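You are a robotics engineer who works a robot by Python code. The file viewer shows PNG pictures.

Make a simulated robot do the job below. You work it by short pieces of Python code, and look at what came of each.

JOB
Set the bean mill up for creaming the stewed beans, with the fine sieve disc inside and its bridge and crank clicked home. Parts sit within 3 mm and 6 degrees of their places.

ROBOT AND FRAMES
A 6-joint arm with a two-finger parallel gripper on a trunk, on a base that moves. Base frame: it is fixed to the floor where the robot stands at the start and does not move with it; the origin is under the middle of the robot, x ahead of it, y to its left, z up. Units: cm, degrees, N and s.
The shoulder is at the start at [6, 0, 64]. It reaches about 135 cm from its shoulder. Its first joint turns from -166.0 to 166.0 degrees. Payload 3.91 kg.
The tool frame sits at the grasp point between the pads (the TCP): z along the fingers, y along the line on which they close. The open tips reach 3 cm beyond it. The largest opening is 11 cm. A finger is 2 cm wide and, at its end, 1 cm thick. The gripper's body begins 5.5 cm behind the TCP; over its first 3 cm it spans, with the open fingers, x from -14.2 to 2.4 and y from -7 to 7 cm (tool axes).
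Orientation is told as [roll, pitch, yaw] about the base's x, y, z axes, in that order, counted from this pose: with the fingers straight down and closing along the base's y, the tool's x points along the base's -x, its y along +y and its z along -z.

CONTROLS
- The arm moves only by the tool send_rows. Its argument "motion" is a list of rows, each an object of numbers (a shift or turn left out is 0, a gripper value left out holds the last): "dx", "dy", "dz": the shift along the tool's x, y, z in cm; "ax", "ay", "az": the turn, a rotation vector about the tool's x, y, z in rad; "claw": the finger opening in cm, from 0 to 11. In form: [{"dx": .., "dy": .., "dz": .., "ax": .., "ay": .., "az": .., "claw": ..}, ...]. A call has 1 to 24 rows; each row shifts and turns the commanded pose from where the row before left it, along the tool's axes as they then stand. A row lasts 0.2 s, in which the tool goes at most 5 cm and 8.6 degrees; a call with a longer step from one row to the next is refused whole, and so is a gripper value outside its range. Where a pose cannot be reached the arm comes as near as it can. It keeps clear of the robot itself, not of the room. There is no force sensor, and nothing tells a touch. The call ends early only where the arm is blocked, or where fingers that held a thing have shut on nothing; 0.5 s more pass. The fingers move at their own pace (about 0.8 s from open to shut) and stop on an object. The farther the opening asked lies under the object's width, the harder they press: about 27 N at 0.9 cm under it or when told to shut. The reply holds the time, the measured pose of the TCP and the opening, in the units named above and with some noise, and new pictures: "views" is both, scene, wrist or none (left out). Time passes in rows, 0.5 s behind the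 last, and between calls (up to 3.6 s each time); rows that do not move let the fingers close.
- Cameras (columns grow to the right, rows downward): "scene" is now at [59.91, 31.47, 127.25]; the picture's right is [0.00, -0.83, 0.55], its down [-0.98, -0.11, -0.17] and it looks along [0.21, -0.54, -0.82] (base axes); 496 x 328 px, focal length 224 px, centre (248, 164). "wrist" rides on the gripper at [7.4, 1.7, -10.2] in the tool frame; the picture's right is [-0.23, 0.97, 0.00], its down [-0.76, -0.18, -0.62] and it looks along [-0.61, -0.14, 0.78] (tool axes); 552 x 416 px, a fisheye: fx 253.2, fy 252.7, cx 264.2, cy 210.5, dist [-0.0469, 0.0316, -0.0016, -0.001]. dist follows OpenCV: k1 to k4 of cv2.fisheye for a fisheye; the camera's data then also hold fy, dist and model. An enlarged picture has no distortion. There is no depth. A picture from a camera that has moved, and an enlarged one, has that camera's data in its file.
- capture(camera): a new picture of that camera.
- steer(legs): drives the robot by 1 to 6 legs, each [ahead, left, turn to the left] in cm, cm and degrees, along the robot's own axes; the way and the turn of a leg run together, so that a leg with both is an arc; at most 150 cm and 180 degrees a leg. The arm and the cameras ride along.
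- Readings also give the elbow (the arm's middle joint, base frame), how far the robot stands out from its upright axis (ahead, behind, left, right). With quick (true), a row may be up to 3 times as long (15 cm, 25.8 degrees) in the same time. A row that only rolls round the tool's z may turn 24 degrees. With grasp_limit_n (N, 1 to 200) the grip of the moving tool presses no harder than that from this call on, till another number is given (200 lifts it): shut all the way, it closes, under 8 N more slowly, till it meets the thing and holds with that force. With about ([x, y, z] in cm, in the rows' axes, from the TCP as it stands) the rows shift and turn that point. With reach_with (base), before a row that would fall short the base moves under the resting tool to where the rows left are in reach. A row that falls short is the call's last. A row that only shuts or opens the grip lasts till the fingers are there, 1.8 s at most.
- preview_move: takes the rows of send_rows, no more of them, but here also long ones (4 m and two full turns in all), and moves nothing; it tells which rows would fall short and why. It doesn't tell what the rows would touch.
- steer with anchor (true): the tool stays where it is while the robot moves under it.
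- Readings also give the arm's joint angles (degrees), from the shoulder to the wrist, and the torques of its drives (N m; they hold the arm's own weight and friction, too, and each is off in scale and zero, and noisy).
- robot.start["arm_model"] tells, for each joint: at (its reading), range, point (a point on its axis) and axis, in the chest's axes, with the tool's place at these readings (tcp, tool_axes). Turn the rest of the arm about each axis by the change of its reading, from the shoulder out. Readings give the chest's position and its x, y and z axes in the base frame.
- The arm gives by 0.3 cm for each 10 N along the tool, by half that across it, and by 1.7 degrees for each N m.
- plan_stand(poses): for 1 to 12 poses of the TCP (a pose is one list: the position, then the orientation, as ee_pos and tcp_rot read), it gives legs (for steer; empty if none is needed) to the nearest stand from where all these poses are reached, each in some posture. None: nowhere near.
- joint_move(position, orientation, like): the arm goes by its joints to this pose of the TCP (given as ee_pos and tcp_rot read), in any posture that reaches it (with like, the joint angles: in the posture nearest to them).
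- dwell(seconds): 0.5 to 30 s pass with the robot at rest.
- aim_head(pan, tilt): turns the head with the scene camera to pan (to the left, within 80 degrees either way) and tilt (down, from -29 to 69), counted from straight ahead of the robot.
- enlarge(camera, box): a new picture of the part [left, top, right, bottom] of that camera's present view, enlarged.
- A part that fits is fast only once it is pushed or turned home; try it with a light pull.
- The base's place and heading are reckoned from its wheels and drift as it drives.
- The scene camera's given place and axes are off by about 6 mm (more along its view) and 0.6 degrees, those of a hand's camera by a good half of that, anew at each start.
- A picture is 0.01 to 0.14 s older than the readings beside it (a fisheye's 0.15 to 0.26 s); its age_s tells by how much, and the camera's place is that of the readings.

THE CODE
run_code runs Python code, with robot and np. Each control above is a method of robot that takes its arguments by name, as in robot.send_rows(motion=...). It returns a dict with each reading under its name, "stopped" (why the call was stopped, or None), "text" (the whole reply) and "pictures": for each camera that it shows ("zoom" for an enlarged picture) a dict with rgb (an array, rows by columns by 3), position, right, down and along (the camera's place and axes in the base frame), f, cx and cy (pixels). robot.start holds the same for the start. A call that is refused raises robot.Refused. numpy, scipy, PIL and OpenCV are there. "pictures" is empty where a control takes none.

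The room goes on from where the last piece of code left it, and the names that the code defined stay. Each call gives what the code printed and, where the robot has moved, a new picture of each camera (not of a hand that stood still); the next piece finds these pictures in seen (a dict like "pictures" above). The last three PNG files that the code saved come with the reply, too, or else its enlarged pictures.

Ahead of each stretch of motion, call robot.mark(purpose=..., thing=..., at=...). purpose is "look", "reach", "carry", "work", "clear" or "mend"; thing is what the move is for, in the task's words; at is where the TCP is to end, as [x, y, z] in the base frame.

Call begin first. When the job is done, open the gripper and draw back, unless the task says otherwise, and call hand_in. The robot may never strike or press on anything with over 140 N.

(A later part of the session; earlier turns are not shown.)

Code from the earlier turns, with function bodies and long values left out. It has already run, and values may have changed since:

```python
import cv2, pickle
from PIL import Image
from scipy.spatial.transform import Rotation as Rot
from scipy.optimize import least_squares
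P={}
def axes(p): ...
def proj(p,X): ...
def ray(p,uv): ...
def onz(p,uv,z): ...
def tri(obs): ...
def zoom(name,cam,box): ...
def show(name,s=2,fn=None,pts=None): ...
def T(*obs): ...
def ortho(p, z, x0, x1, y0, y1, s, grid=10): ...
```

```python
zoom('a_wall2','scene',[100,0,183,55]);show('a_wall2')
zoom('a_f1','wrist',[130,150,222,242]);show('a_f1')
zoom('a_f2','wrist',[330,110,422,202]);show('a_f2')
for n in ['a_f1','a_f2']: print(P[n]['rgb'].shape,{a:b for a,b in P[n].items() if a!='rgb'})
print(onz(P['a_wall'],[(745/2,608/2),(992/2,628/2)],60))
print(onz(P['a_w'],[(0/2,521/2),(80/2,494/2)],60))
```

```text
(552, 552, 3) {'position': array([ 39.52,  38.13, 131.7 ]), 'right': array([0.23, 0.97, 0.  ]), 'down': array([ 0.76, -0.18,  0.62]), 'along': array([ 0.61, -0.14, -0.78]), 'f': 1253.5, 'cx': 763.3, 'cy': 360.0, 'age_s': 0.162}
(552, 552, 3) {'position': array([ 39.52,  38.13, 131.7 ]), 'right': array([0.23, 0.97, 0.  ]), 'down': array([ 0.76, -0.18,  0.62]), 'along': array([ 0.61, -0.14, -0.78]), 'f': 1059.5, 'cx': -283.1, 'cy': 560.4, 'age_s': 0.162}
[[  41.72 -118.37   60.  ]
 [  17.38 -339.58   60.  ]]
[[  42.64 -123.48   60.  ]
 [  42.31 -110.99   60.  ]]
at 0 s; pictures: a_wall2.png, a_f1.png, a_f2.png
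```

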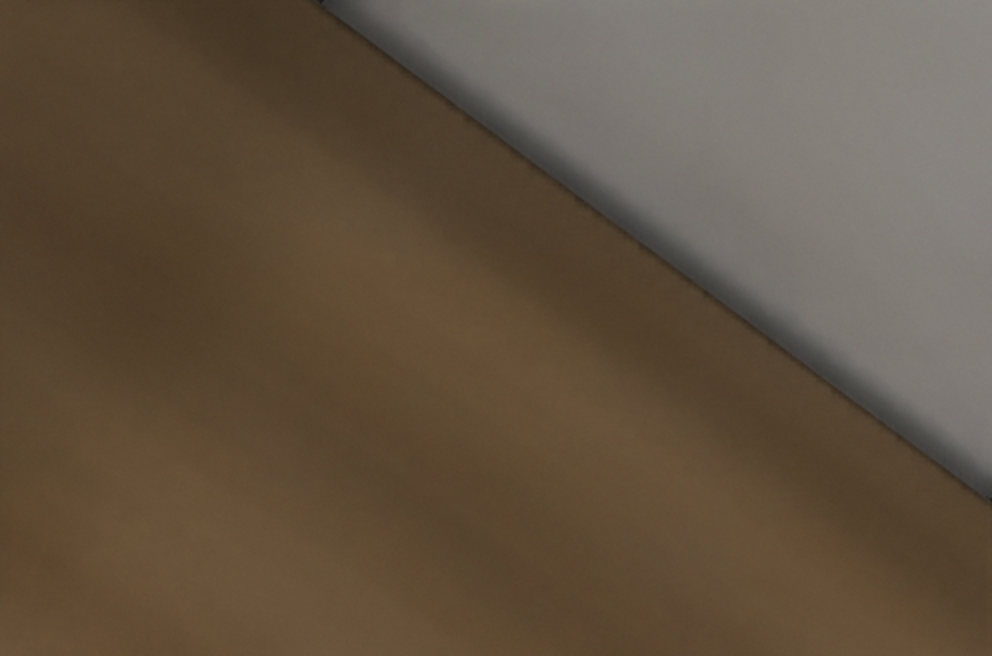

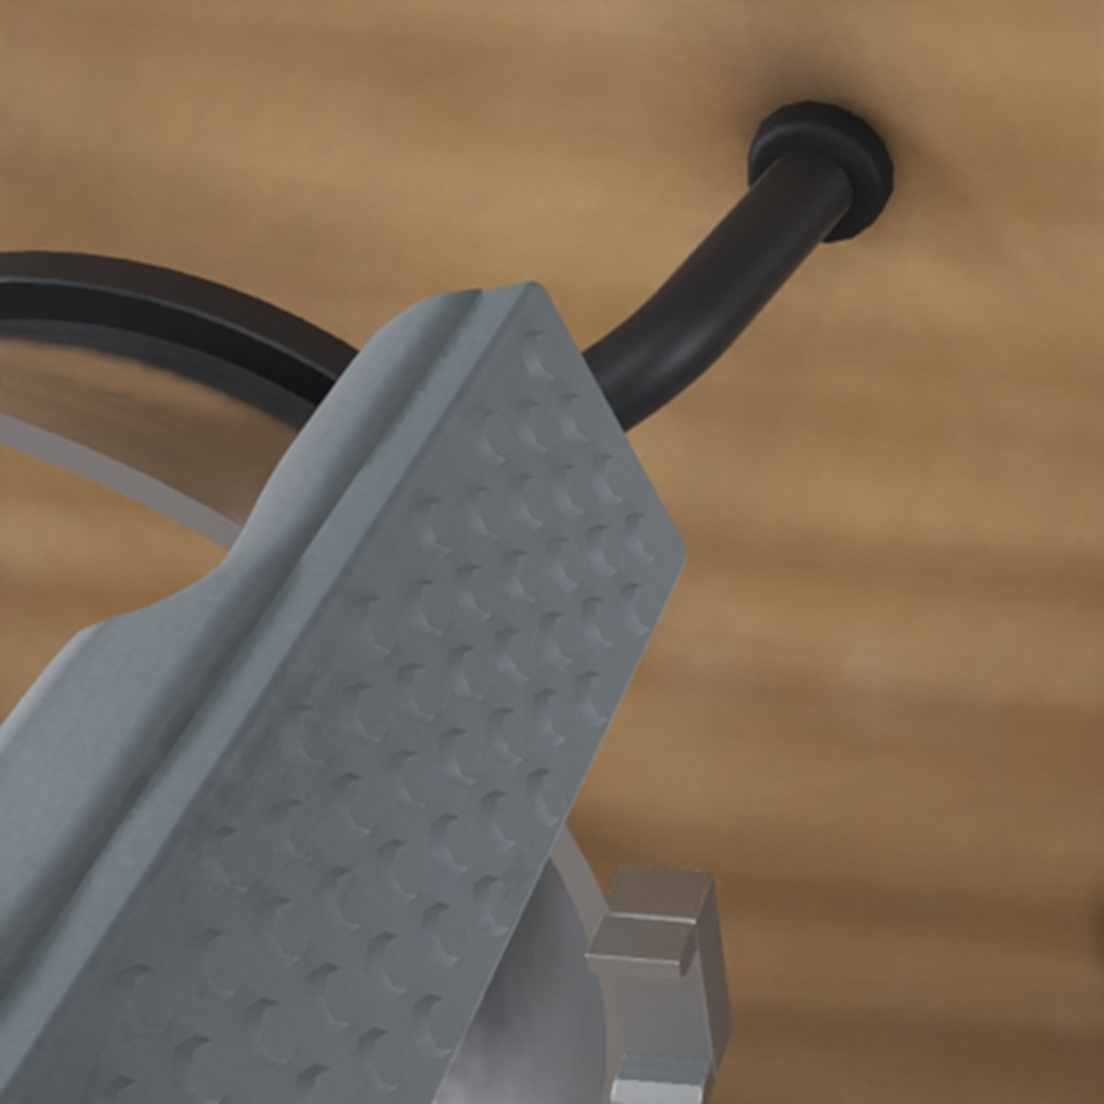

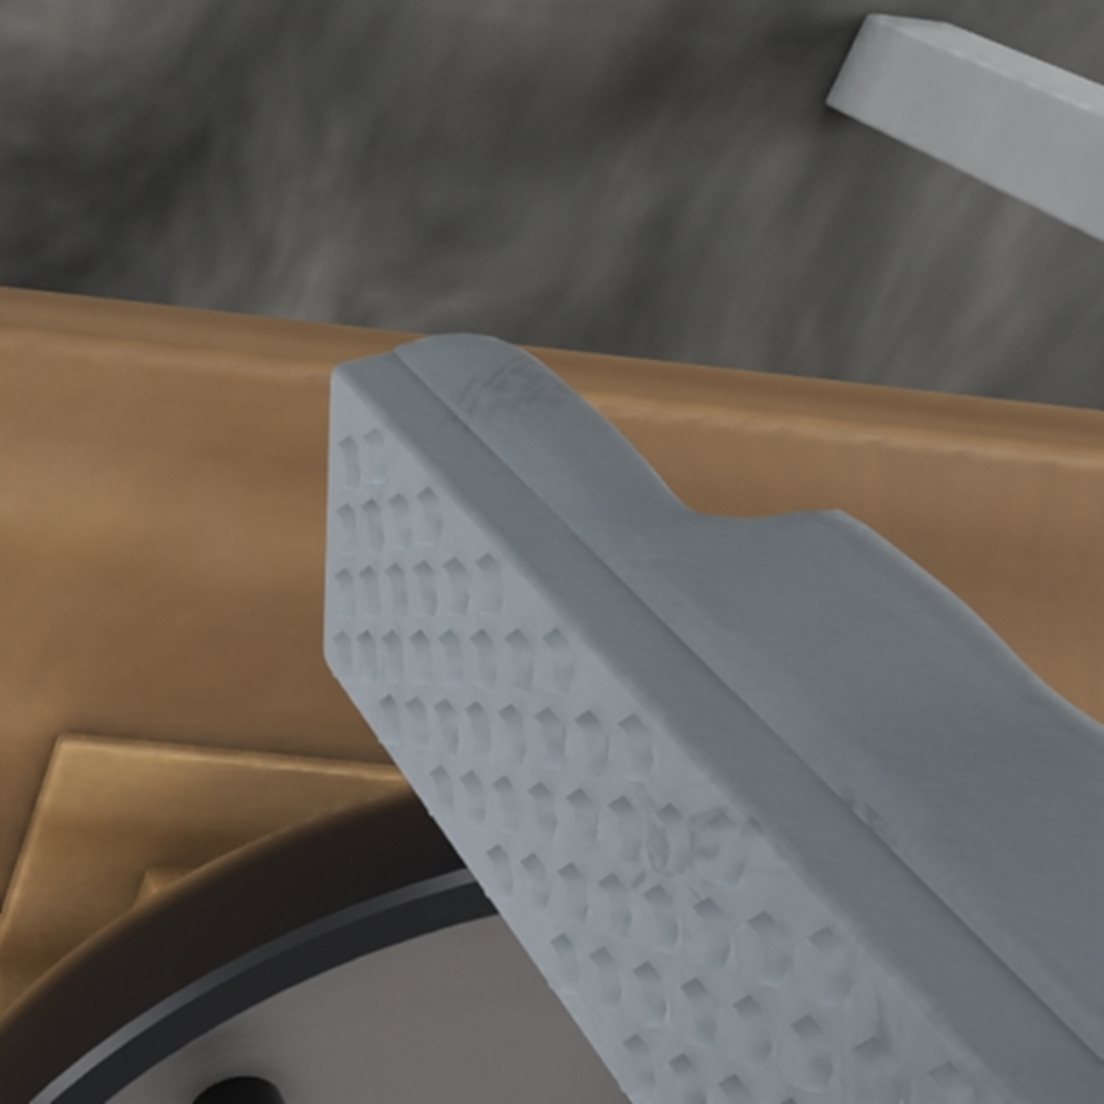

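```python
from scipy.ndimage import map_coordinates, gaussian_filter
def fitc(xy):
    xy=np.array(xy)[:,:2];A=np.c_[2*xy,np.ones(len(xy))];s=np.linalg.lstsq(A,(xy**2).sum(1),rcond=None)[0]
    r=np.sqrt(s[2]+s[0]**2+s[1]**2);return s[:2],r,np.std(np.linalg.norm(xy-s[:2],axis=1))
def Z(n,pts,z): return onz(P[n],np.array(pts,float)/2,z)
ledge_out=[(480,58),(600,97),(680,200),(714,350),(690,490),(610,595),(500,632),(400,600),(320,500),(340,135),(400,80)]
ledge_in=[(470,91),(580,128),(660,230),(690,350),(665,475),(590,567),(490,597),(400,567),(320,470),(290,330),(320,195),(390,115)]
for z in [90,91,92,93,94]:
    print(z,fitc(Z('a_bot',ledge_out,z)),fitc(Z('a_bot',ledge_in,z)))
disc=[(420,48),(300,72),(200,170),(178,270),(215,420),(330,545),(450,602),(560,616),(700,570),(789,390),(740,240),(600,100)]
print(fitc(Z('a_disc',disc,82.4)))
print(fitc(Z('a_disc',[(462,295),(510,250),(560,265),(582,315),(535,362),(480,342)],84)))
zoom('a_rim','scene',[170,128,404,283]);show('a_rim')
# fingers in tool frame
R0=np.diag([-1.,1,-1])
def Rt(rpy): return Rot.from_euler('xyz',rpy,degrees=True).as_matrix()@R0
def totool(X,pos,rpy): return (np.array(X)-np.array(pos))@Rt(rpy)
s=robot.start
for n,uv,y in [('a_f1',(538,279),-5.5),('a_f1',(689,553),-5.5),('a_f2',(331,369),5.5),('a_f2',(323,661),5.5)]:
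    o=totool(P[n]['position'],s['ee_pos'],s['tcp_rot']);d=ray(P[n],np.array(uv)/2)[0]@Rt(s['tcp_rot'])
    print(o,o+d*(y-o[1])/d[1],o+d*(3-o[2])/d[2])
for uv in [(262,702),(338,617),(805,543),(898,640)]:
    n='a_w4';o=totool(P[n]['position'],s['ee_pos'],s['tcp_rot']);d=ray(P[n],np.array(uv)/2)[0]@Rt(s['tcp_rot'])
    print(o+d*(-5.5-o[2])/d[2],o+d*(2.2-o[0])/d[0])
```

```text
90 (array([61.58,  3.46]), np.float64(6.938128945842061), np.float64(0.09904238824335285)) (array([61.53,  3.75]), np.float64(6.169386524601059), np.float64(0.06892220908235118))
91 (array([61.53,  4.21]), np.float64(6.75187045065159), np.float64(0.09638353218312874)) (array([61.48,  4.5 ]), np.float64(6.00376540984691), np.float64(0.06707194843584516))
92 (array([61.49,  4.96]), np.float64(6.565611955461438), np.float64(0.0937246761229027)) (array([61.44,  5.24]), np.float64(5.838144295092454), np.float64(0.06522168778933901))
93 (array([61.44,  5.71]), np.float64(6.379353460270706), np.float64(0.09106582006267928)) (array([61.4 ,  5.98]), np.float64(5.672523180337733), np.float64(0.06337142714283263))
94 (array([61.4 ,  6.47]), np.float64(6.193094965080706), np.float64(0.088406964002455)) (array([61.35,  6.73]), np.float64(5.506902065583828), np.float64(0.06152116649632606))
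(array([84.39, 22.1 ]), np.float64(6.589608662079595), np.float64(0.05226524790499176))
(array([84.23, 22.12]), np.float64(1.308865232310924), np.float64(0.05916545848373597))
[  7.37   1.76 -10.04] [ 1.72 -5.5   3.11] [ 1.77 -5.44  3.  ]
[  7.37   1.76 -10.04] [-0.32 -5.5   3.16] [-0.22 -5.41  3.  ]
[  7.37   1.76 -10.04] [2.56 5.5  1.14] [1.76 6.12 3.  ]
[  7.37   1.76 -10.04] [0.85 5.5  1.12] [-0.25  6.13  3.  ]
[ -1.24 -12.7   -5.5 ] [ 2.2  -6.92 -7.31]
[ 2.93 -5.45 -5.5 ] [ 2.2  -6.62 -4.76]
[ 2.83  6.42 -5.5 ] [ 2.2   7.07 -4.87]
[-2.   10.63 -5.5 ] [ 2.2   6.65 -7.53]
at 0 s; pictures: a_rim.png
```

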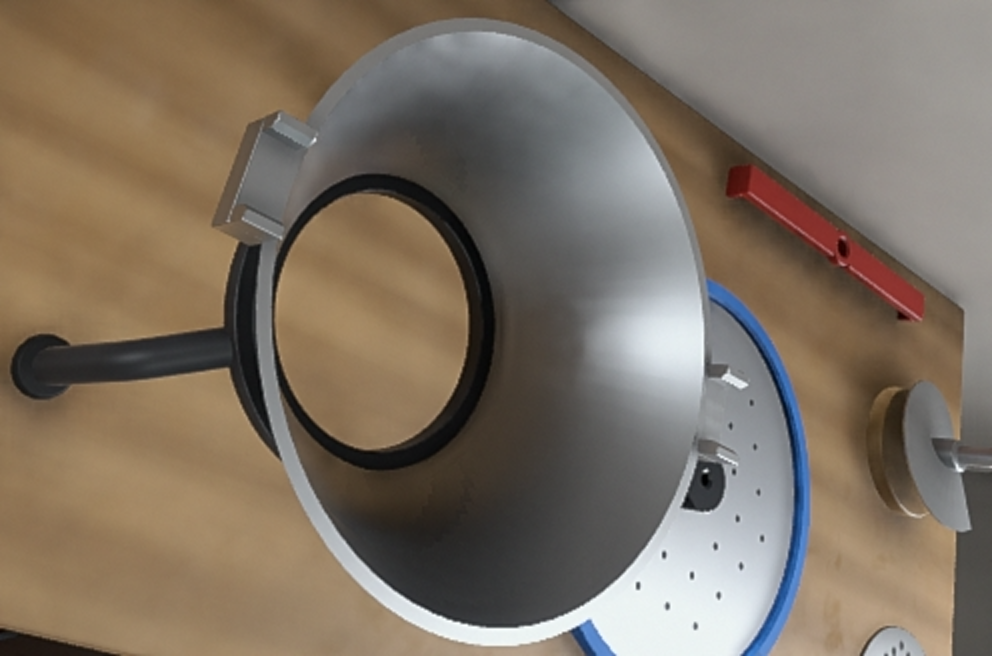

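```python
ST={}
for n in list(P): ST[n]='a'
RD={'a':robot.start}
r=robot.capture(camera='wrist');print(r['text'],r.keys())
robot.mark(purpose='look',thing='bean mill parts',at=[46.9,36.4,121.7])
r=robot.aim_head(pan=0,tilt=35)
print(r['text'])
P['s1']=r['pictures']['scene'];print({a:b for a,b in P['s1'].items() if a!='rgb'})
```

```text
taken dict_keys(['stopped', 'text', 'taken', 'pictures'])
time_s: 1.5
ee_pos: [46.91, 36.41, 121.62]
tcp_rot: [0.1, 0.1, 0.0]
finger_gap: 11.01
joint angles: [-41.6, -1.6, 0.0, 76.3, 0.1, 105.2, 41.7]
joint torques: [-0.78, -22.08, 0.05, -20.21, -0.07, -0.13, -0.02]
elbow: [7.95, 2.09, 123.44]
robot x, y, heading: [0.09, 0.15, -0.0]
stands out: [58.0, 30.5, 43.4, 30.5]
chest position: [6.22, 0.04, 63.96]
chest axes: [[1.0, 0.0, -0.0023], [0.0, 1.0, -0.0012], [0.0023, 0.0012, 1.0]]
head pan, tilt: [-3.6, 30.0]
cut short: leg 1
{'position': array([ 52.89,  35.8 , 125.07]), 'right': array([-0.  , -1.  ,  0.06]), 'down': array([-0.87,  0.03,  0.5 ]), 'along': array([-0.5 , -0.05, -0.86]), 'f': 224.0, 'cx': 248.0, 'cy': 164.0, 'age_s': 0.025}
at 1 s; pictures: scene, wrist
```

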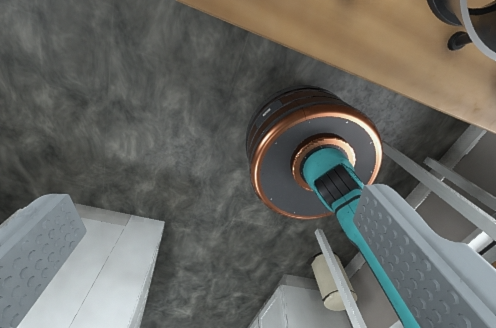

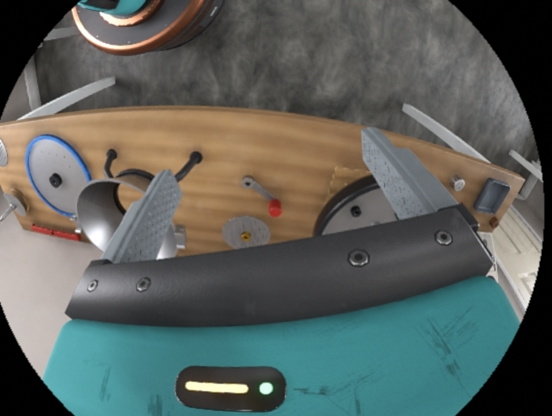

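```python
print(r['stopped'],r.keys())
RD['b']=r
zoom('b_f1','scene',[0,180,124,262]);show('b_f1')
zoom('b_f2','scene',[330,175,454,257]);show('b_f2')
ST.update(s1='b',b_f1='b',b_f2='b')
pts=[]
for n,uv in [('a_f1',(538,279)),('a_f1',(689,553)),('a_f2',(331,369)),('a_f2',(323,661)),('a_w2',(439,829)),('a_w2',(462,193)),('a_w',(615,530)),('a_w3',(337,926)),('a_w3',(969,838))]:
    pts.append(proj(P['w0'],P[n]['position']+ray(P[n],np.array(uv)/2)[0]*10)[0])
print(np.array(pts))
show('w0',2,pts=pts)
```

```text
None dict_keys(['stopped', 'text', 'time_s', 'ee_pos', 'tcp_rot', 'finger_gap', 'joint angles', 'joint torques', 'elbow', 'robot x, y, heading', 'stands out', 'chest position', 'chest axes', 'head pan, tilt', 'cut short', 'pictures'])
[[170.6  168.83]
 [183.05 194.35]
 [361.17 129.4 ]
 [362.67 159.68]
 [245.98 237.9 ]
 [247.94 183.6 ]
 [ 53.84 182.03]
 [358.82 257.21]
 [443.74 237.04]]
at 1 s; pictures: b_f1.png, b_f2.png, w0.png
```

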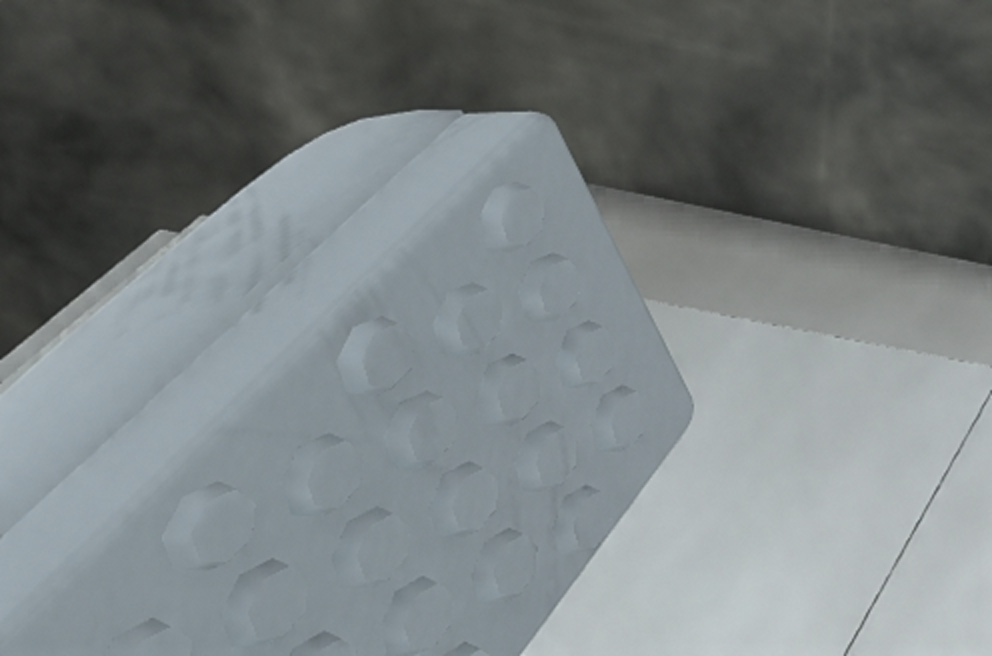

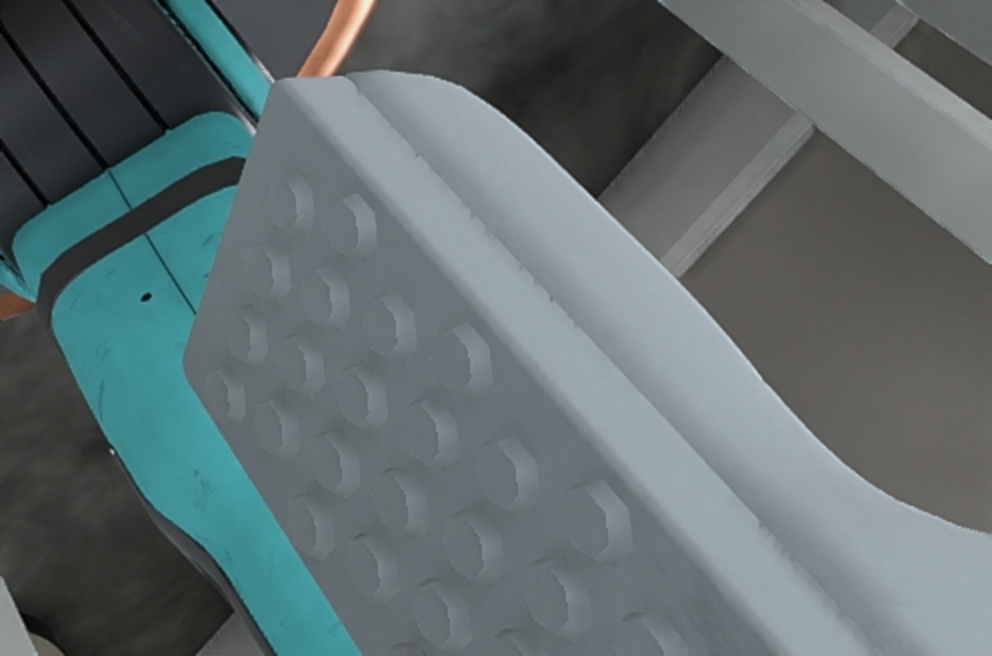

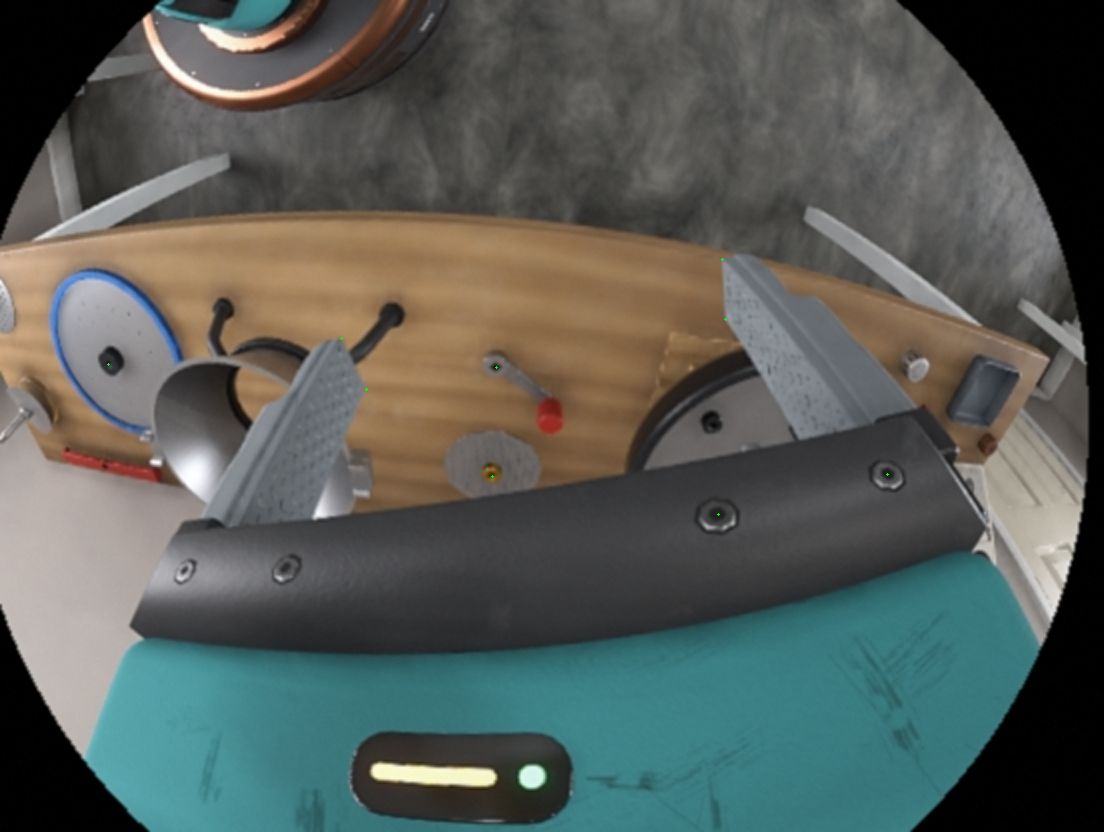

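```python
for i in range(3):
    w=robot.capture(camera='wrist')['pictures']['wrist'];print(w['position'].tolist(),w['right'].tolist(),w['along'].tolist())
WP={'a':P['w0'],'b':w}
def camtool():
    Rs=[];ts=[]
    for k in WP:
        R=Rt(RD[k]['tcp_rot']);Rs.append(R.T@axes(WP[k]).T);ts.append(R.T@(WP[k]['position']-np.array(RD[k]['ee_pos'])))
    return Rot.from_matrix(Rs).mean().as_matrix(),np.mean(ts,0),np.std(ts,0)
Rct,tct,_=camtool();print(Rct,tct,_)
def toolpose(k):
    R=axes(WP[k]).T@Rct.T;return WP[k]['position']-R@tct,R
CAM={}
def camof(n):
    if n in CAM: return CAM[n]
    CAM[n]='w' if np.linalg.norm(P[n]['position']-WP[ST[n]]['position'])<1 else 's';return CAM[n]
CAL={'w':np.zeros(6),'s':np.zeros(6)}
def C(n,cal=None):
    p=P[n];e=(cal or CAL)[camof(n)];A=axes(p)
    q=dict(p);q['position']=p['position']+e[:3]@A
    A2=Rot.from_rotvec(np.radians(e[3:6])).as_matrix().T@A
    q['right'],q['down'],q['along']=A2;return q
OBS={
'dhub':[('a_disc',522,305),('a_w2',439,829)],
'c1':[('a_crank',578,543),('a_w2',499,193)],'c2':[('a_crank',628,520),('a_w2',464,226)],'c3':[('a_crank',654,563),('a_w2',424,195)],'c4':[('a_crank',604,587),('a_w2',459,162)],
'rtop':[('a_rot',737,357),('a_w',111,699)],'blade':[('a_rot',470,539),('a_w',153,566)],
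'bhole':[('a_br',527,340),('a_w',606,738)],'bc1':[('a_br',750,546),('a_w',437,715)],'bc2':[('a_br',754,473),('a_w',456,739)],
's1a':[('a_seat1',492,108),('a_w5',954,811)],'s1b':[('a_seat1',383,416),('a_f1',681,961)],'s1c':[('a_seat1',495,470),('a_f1',587,956)],'s1d':[('a_seat1',594,166),('a_w5',904,808)],'s1e':[('a_seat1',344,421),('a_f1',696,921)],
's2a':[('a_seat2',528,450),('a_w5',48,655)],'s2b':[('a_seat2',468,421),('a_w5',104,657)],'s2c':[('a_seat2',502,171),('a_w5',163,752)],'s2d':[('a_seat2',559,205),('a_w5',112,749)],
'lid':[('a_seat2',440,491),('a_w',615,530)]}
FOBS=[('a_f1',538,279,1,-1),('a_f1',689,553,-1,-1),('a_f2',331,369,1,1),('a_f2',323,661,-1,1),
 ('b_f1',548,108,-1,1),('b_f1',698,410,1,1),('b_f2',275,76,-1,-1),('b_f2',180,365,1,-1)]
def BA(verbose=True,extra=None):
    global X3,FG
    keys=list(OBS);X0=[tri([(C(n),(u/2,v/2)) for n,u,v in OBS[k]])[0] for k in keys]
    names=sorted({o[0] for k in keys for o in OBS[k]}|{o[0] for o in FOBS})
    TP={k:toolpose(k) for k in WP}
    def f(x,det=False):
        cal={'w':x[:6],'s':x[6:12]};fw,fz,fy=x[12:15];Xs=x[15:].reshape(-1,3)
        Q={n:C(n,cal) for n in names};res=[];lab=[]
        def one(n,u,v,X,l,s0):
            q=Q[n];d=ray(q,(u/2,v/2))[0];e=X-q['position'];D=np.linalg.norm(e);e=e-d*(e@d)
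            res.extend(e/np.hypot(s0,D*0.0008));lab.append((l,n,round(float(np.linalg.norm(e)),3)))
        for k,X in zip(keys,Xs):
            for n,u,v in OBS[k]: one(n,u,v,X,k,.015)
        for n,u,v,sx,sy in FOBS:
            t,R=TP[ST[n]];one(n,u,v,t+R@np.array([sx*fw,sy*(RD[ST[n]]['finger_gap']/2+fy),fz]),'fing',.025)
        if det: return lab
        res+=list(x[:3]/.6)+list(x[3:6]/.6)+list(x[6:9]/.7)+list(x[9:12]/.7)+[(fw-1)/.05,(fz-3)/.1,fy/.05]
        if extra: res+=list(extra(dict(zip(keys,Xs))))
        return np.array(res)
    s=least_squares(f,np.r_[CAL['w'],CAL['s'],1,3,0,np.ravel(X0)])
    CAL['w'],CAL['s']=s.x[:6],s.x[6:12];FG=s.x[12:15];X3=dict(zip(keys,s.x[15:].reshape(-1,3)))
    sd=np.sqrt(np.diag(np.linalg.inv(s.jac.T@s.jac)))
    print('cost',s.cost,'CAL',CAL,'sd',sd[:15],'fing',FG)
    if verbose:
        L=f(s.x,True)
        for i,k in enumerate(keys): print(k,X3[k],sd[15+3*i:18+3*i],[(n,e) for l,n,e in L if l==k])
        print([(n,e) for l,n,e in L if l=='fing'])
BA()
```

```text
[39.56, 38.16, 131.67] [0.2259, 0.9741, 0.0016] [0.6057, -0.1392, -0.7834]
[39.56, 38.16, 131.67] [0.2259, 0.9741, 0.0016] [0.6057, -0.1392, -0.7834]
[39.56, 38.16, 131.67] [0.2259, 0.9741, 0.0016] [0.6057, -0.1392, -0.7834]
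[[-0.23 -0.76 -0.61]
 [ 0.97 -0.18 -0.14]
 [-0.   -0.62  0.78]] [  7.37   1.76 -10.04] [0. 0. 0.]
cost 9.680864429658568 CAL {'w': array([ 0.03,  0.47,  1.08, -0.19, -0.67, -0.07]), 's': array([-0.01,  0.17, -0.4 , -0.11, -0.1 , -0.42])} sd [0.09 0.1  0.11 0.25 0.31 0.16 0.07 0.08 0.09 0.38 0.3  0.13 0.01 0.09 0.04] fing [0.96 3.   0.04]
dhub [82.14 23.09 87.09] [0.4  0.23 0.44] [('a_disc', 0.01), ('a_w2', 0.017)]
c1 [66.99 28.52 87.42] [0.23 0.19 0.32] [('a_crank', 0.007), ('a_w2', 0.011)]
c2 [67.52 27.75 87.43] [0.24 0.19 0.32] [('a_crank', 0.001), ('a_w2', 0.002)]
c3 [66.78 27.23 87.35] [0.24 0.19 0.32] [('a_crank', 0.006), ('a_w2', 0.008)]
c4 [66.24 28.01 87.4 ] [0.23 0.19 0.31] [('a_crank', 0.002), ('a_w2', 0.002)]
rtop [ 51.9  -52.7   96.87] [0.35 1.17 0.64] [('a_rot', 0.035), ('a_w', 0.041)]
blade [ 46.43 -52.66  89.92] [0.34 1.21 0.74] [('a_rot', 0.036), ('a_w', 0.041)]
bhole [ 68.01 -44.12  86.86] [0.54 1.09 0.69] [('a_br', 0.041), ('a_w', 0.051)]
bc1 [ 62.48 -54.49  87.28] [0.51 1.31 0.76] [('a_br', 0.072), ('a_w', 0.086)]
bc2 [ 64.63 -54.42  87.82] [0.53 1.32 0.75] [('a_br', 0.056), ('a_w', 0.068)]
s1a [ 66.61  17.97 103.98] [0.17 0.14 0.18] [('a_seat1', 0.014), ('a_w5', 0.027)]
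s1b [ 63.25  19.18 104.01] [0.15 0.13 0.18] [('a_seat1', 0.013), ('a_f1', 0.024)]
s1c [ 62.79  17.89 104.06] [0.15 0.13 0.18] [('a_seat1', 0.006), ('a_f1', 0.011)]
s1d [ 66.16  16.65 103.97] [0.17 0.15 0.18] [('a_seat1', 0.016), ('a_w5', 0.031)]
s1e [ 63.31  19.13 103.06] [0.15 0.13 0.18] [('a_seat1', 0.013), ('a_f1', 0.022)]
s2a [ 55.42  -2.97 104.02] [0.19 0.27 0.26] [('a_seat2', 0.021), ('a_w5', 0.029)]
s2b [ 55.87  -1.69 103.97] [0.19 0.26 0.25] [('a_seat2', 0.007), ('a_w5', 0.009)]
s2c [ 59.19  -2.81 104.04] [0.2  0.28 0.25] [('a_seat2', 0.015), ('a_w5', 0.023)]
s2d [ 58.72  -4.03 104.1 ] [0.2  0.29 0.25] [('a_seat2', 0.025), ('a_w5', 0.037)]
lid [ 51.79 -23.53  87.7 ] [0.31 0.63 0.55] [('a_seat2', 0.001), ('a_w', 0.002)]
[('a_f1', 0.016), ('a_f1', 0.014), ('a_f2', 0.014), ('a_f2', 0.007), ('b_f1', 0.007), ('b_f1', 0.007), ('b_f2', 0.004), ('b_f2', 0.008)]
at 1 s; pictures: none, as the robot has not moved
```

```python
from scipy.spatial.transform import Slerp
from scipy.interpolate import make_interp_spline
CMD={'p':np.array([46.9,36.4,121.64]),'R':Rt([0.1,0.05,0]),'claw':11.}
def rows_from(poses,claws):
    p,R=CMD['p'].copy(),CMD['R'].copy();rows=[]
    for (q,S),c in zip(poses,claws):
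        d=R.T@(q-p);a=Rot.from_matrix(R.T@S).as_rotvec()
        row=dict(dx=d[0],dy=d[1],dz=d[2],ax=a[0],ay=a[1],az=a[2])
        if c is not None: row['claw']=c
        rows.append({k:round(float(v),5) for k,v in row.items()});p,R=q,S
    return rows
def path(wps,blend):
    W=[CMD['p']]+[np.array(w,float) for w in wps];pts=[W[0]]
    for i in range(1,len(W)-1):
        a,b,c=W[i-1],W[i],W[i+1];la,lc=np.linalg.norm(a-b),np.linalg.norm(c-b)
        bl=blend[i-1] if np.ndim(blend) else blend
        A=b+(a-b)/la*min(bl,la*(.5 if i>1 else .9));Cc=b+(c-b)/lc*min(bl,lc*(.5 if i<len(W)-2 else .9))
        for t in np.linspace(0,1,20): pts.append((1-t)**2*A+2*t*(1-t)*b+t*t*Cc)
    pts.append(W[-1]);pts=np.array(pts);s=np.r_[0,np.cumsum(np.linalg.norm(np.diff(pts,axis=0),axis=1))]
    return pts,s
def plan(wps,rpy=None,claw=None,v=4.2,w=7.,blend=6,rot=(0,1),cl=(0,1),R=None,nmin=1):
    pts,s=path(wps,blend);L=s[-1]
    R1=R if R is not None else (CMD['R'] if rpy is None else Rt(rpy))
    rv=Rot.from_matrix(R1@CMD['R'].T).as_rotvec();ang=np.degrees(np.linalg.norm(rv))
    for n in range(nmin,200):
        k=np.arange(n);sp=np.minimum(1,np.minimum((k+1)/2.5,(n-k)/3.));u=np.cumsum(sp)/sp.sum();m=sp.max()/sp.sum()
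        if m*L<=v and m*ang/(rot[1]-rot[0])<=w: break
    poses=[];claws=[]
    for t in u:
        q=np.array([np.interp(t*L,s,pts[:,i]) for i in range(3)]) if L>1e-9 else pts[-1]
        f=np.clip((t-rot[0])/(rot[1]-rot[0]),0,1)
        poses.append((q,Rot.from_rotvec(rv*f).as_matrix()@CMD['R']))
        g=np.clip((t-cl[0])/(cl[1]-cl[0]),0,1)
        claws.append(None if claw is None else CMD['claw']+(claw-CMD['claw'])*g)
    return poses,claws
def brief(r):
    print('stopped',r['stopped'],'| pos',r['ee_pos'],'rot',r['tcp_rot'],'gap',r['finger_gap'],'| err',np.array(r['ee_pos'])-CMD['p'])
    print('  q',r['joint angles'],'tq',r['joint torques'],'out',r['stands out'],'base',r['robot x, y, heading'],'head',r['head pan, tilt'],{k:r[k] for k in r if k not in robot.start})
def send(poses,claws,**kw):
    global LAST
    rows=rows_from(poses,claws);assert len(rows)<=24,len(rows)
    r=robot.send_rows(motion=rows,**kw)
    CMD['p'],CMD['R']=poses[-1][0].copy(),poses[-1][1].copy()
    cs=[c for c in claws if c is not None]
    if cs: CMD['claw']=cs[-1]
    LAST=r;print(len(rows),'rows',end=' ');brief(r);return r
def go(wps,kw={},**k): return send(*plan(wps,**k),**kw)
def prev(wps,**k):
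    rows=rows_from(*plan(wps,**k));print(len(rows),robot.preview_move(motion=rows)['text'])
def station(k,r=None):
    global CUR
    CUR=k;RD[k]=r or LAST
    WP[k]=P[k+'_w']=robot.capture(camera='wrist')['pictures']['wrist'];P[k+'_s']=robot.capture(camera='scene')['pictures']['scene']
    ST[k+'_w']=ST[k+'_s']=k
def zat(name,cam,X,size=None,sh=True):
    n=CUR+'_'+name;c=proj(C(CUR+'_'+cam[0]),X)[0] if len(X)==3 else np.array(X)
    if cam[0]=='w': w=h=size or 92;W,H=552,416
    else: w=size or 83;h=int(round(w*328/496));W,H=496,328
    l=int(np.clip(c[0]-w/2,0,W-w));t=int(np.clip(c[1]-h/2,0,H-h))
    zoom(n,'wrist' if cam[0]=='w' else 'scene',[l,t,l+w,t+h]);ST[n]=CUR;CAM[n]=cam[0]
    if sh: show(n)
    return n
print('table back edge',onz(C('a_wall'),np.array([(78,3),(745,503)])/2,85.3))
prev([(80,24,112),(82.1,23.1,99)],rpy=[0,0,70],claw=4.6,blend=14,rot=(0,.8))
robot.mark(purpose='reach',thing='fine sieve disc',at=[82.1,23.1,88.8])
r=go([(80,24,112),(82.1,23.1,99)],rpy=[0,0,70],claw=4.6,blend=14,rot=(0,.8))
station('c')
```

```text
table back edge [[ 98.8   31.01  85.3 ]
 [ 63.93 -66.82  85.3 ]]
15 every row is in reach
15 rows stopped None | pos [82.02, 23.02, 99.15] rot [-0.3, 0.1, 70.0] gap 4.75 | err [-0.08 -0.08  0.15]
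  q [-17.0, 19.3, 0.0, 73.9, -0.3, 86.5, -53.1] tq [-0.53, -44.45, -0.16, -21.76, 0.09, -0.04, -0.07] out [89.0, 30.5, 34.4, 30.5] base [0.09, 0.15, -0.0] head [-3.6, 30.0] {"joints allow a turn about the tool's z of": [220.0, -120.0]}
at 6 s; pictures: scene, wrist
```

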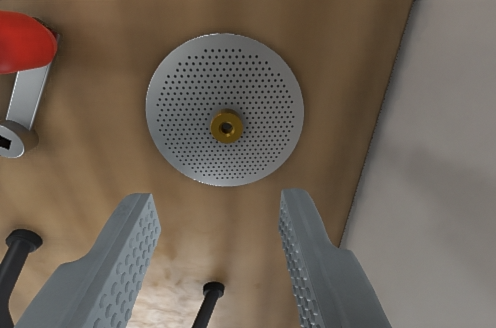

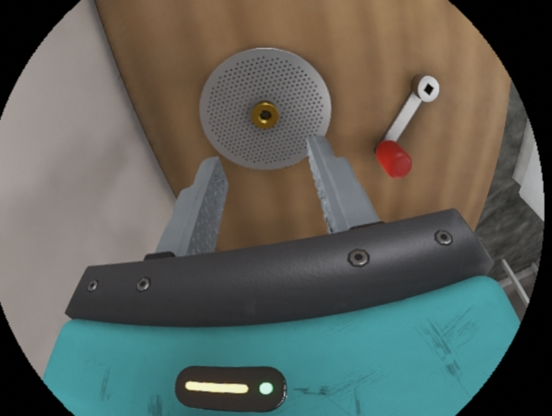

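```python
zat('hs','s',X3['dhub']);zat('hw','w',X3['dhub']);zat('cw','w',X3['c1'])
print(P['c_s']['position'],P['c_s']['along'])
```

```text
[ 84.51  28.41 102.52] [-0.12 -0.49 -0.86]
at 6 s; pictures: c_hs.png, c_hw.png, c_cw.png
```

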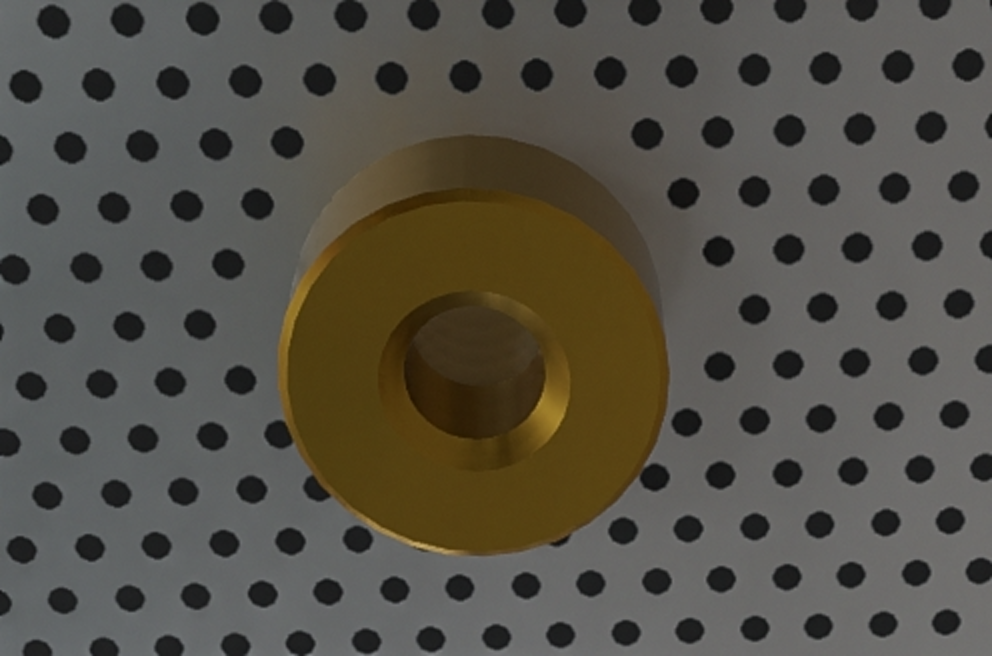

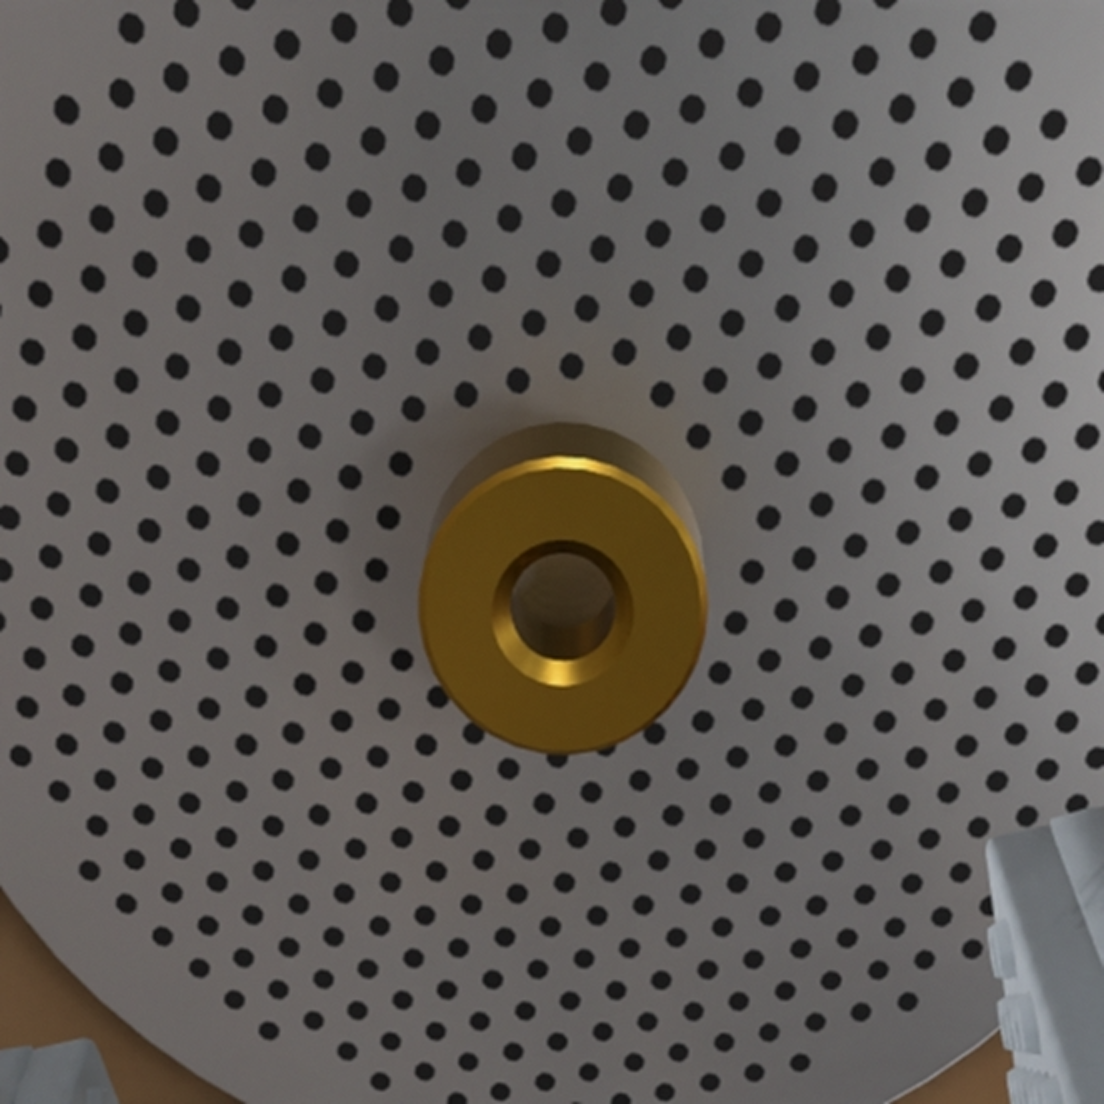

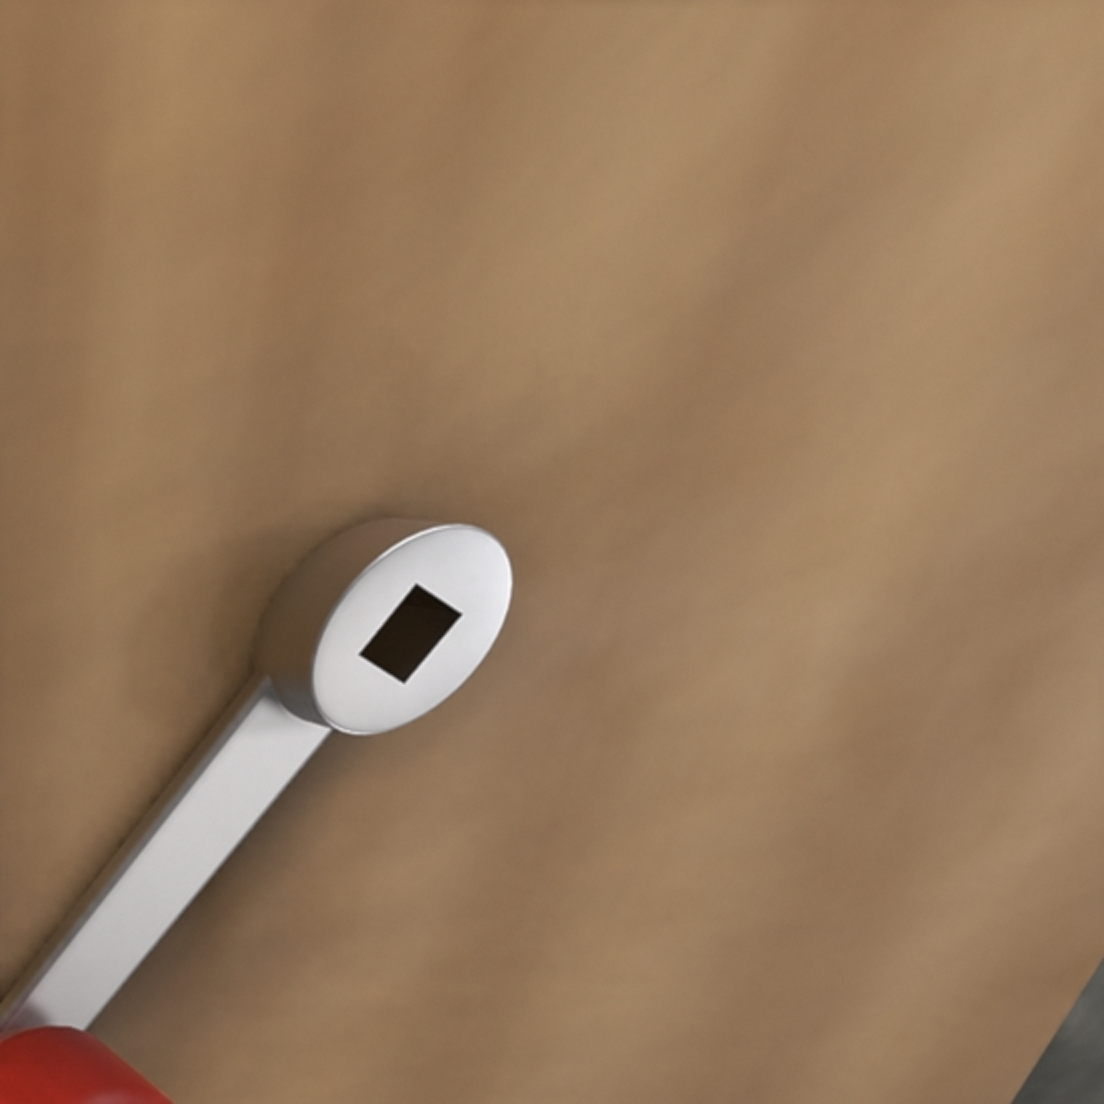

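```python
zat('ds','s',(225,110),250);zat('dw','w',(265,108),140);zat('cs','s',(20,100),200)
```

```text
at 6 s; pictures: c_ds.png, c_dw.png, c_cs.png
```

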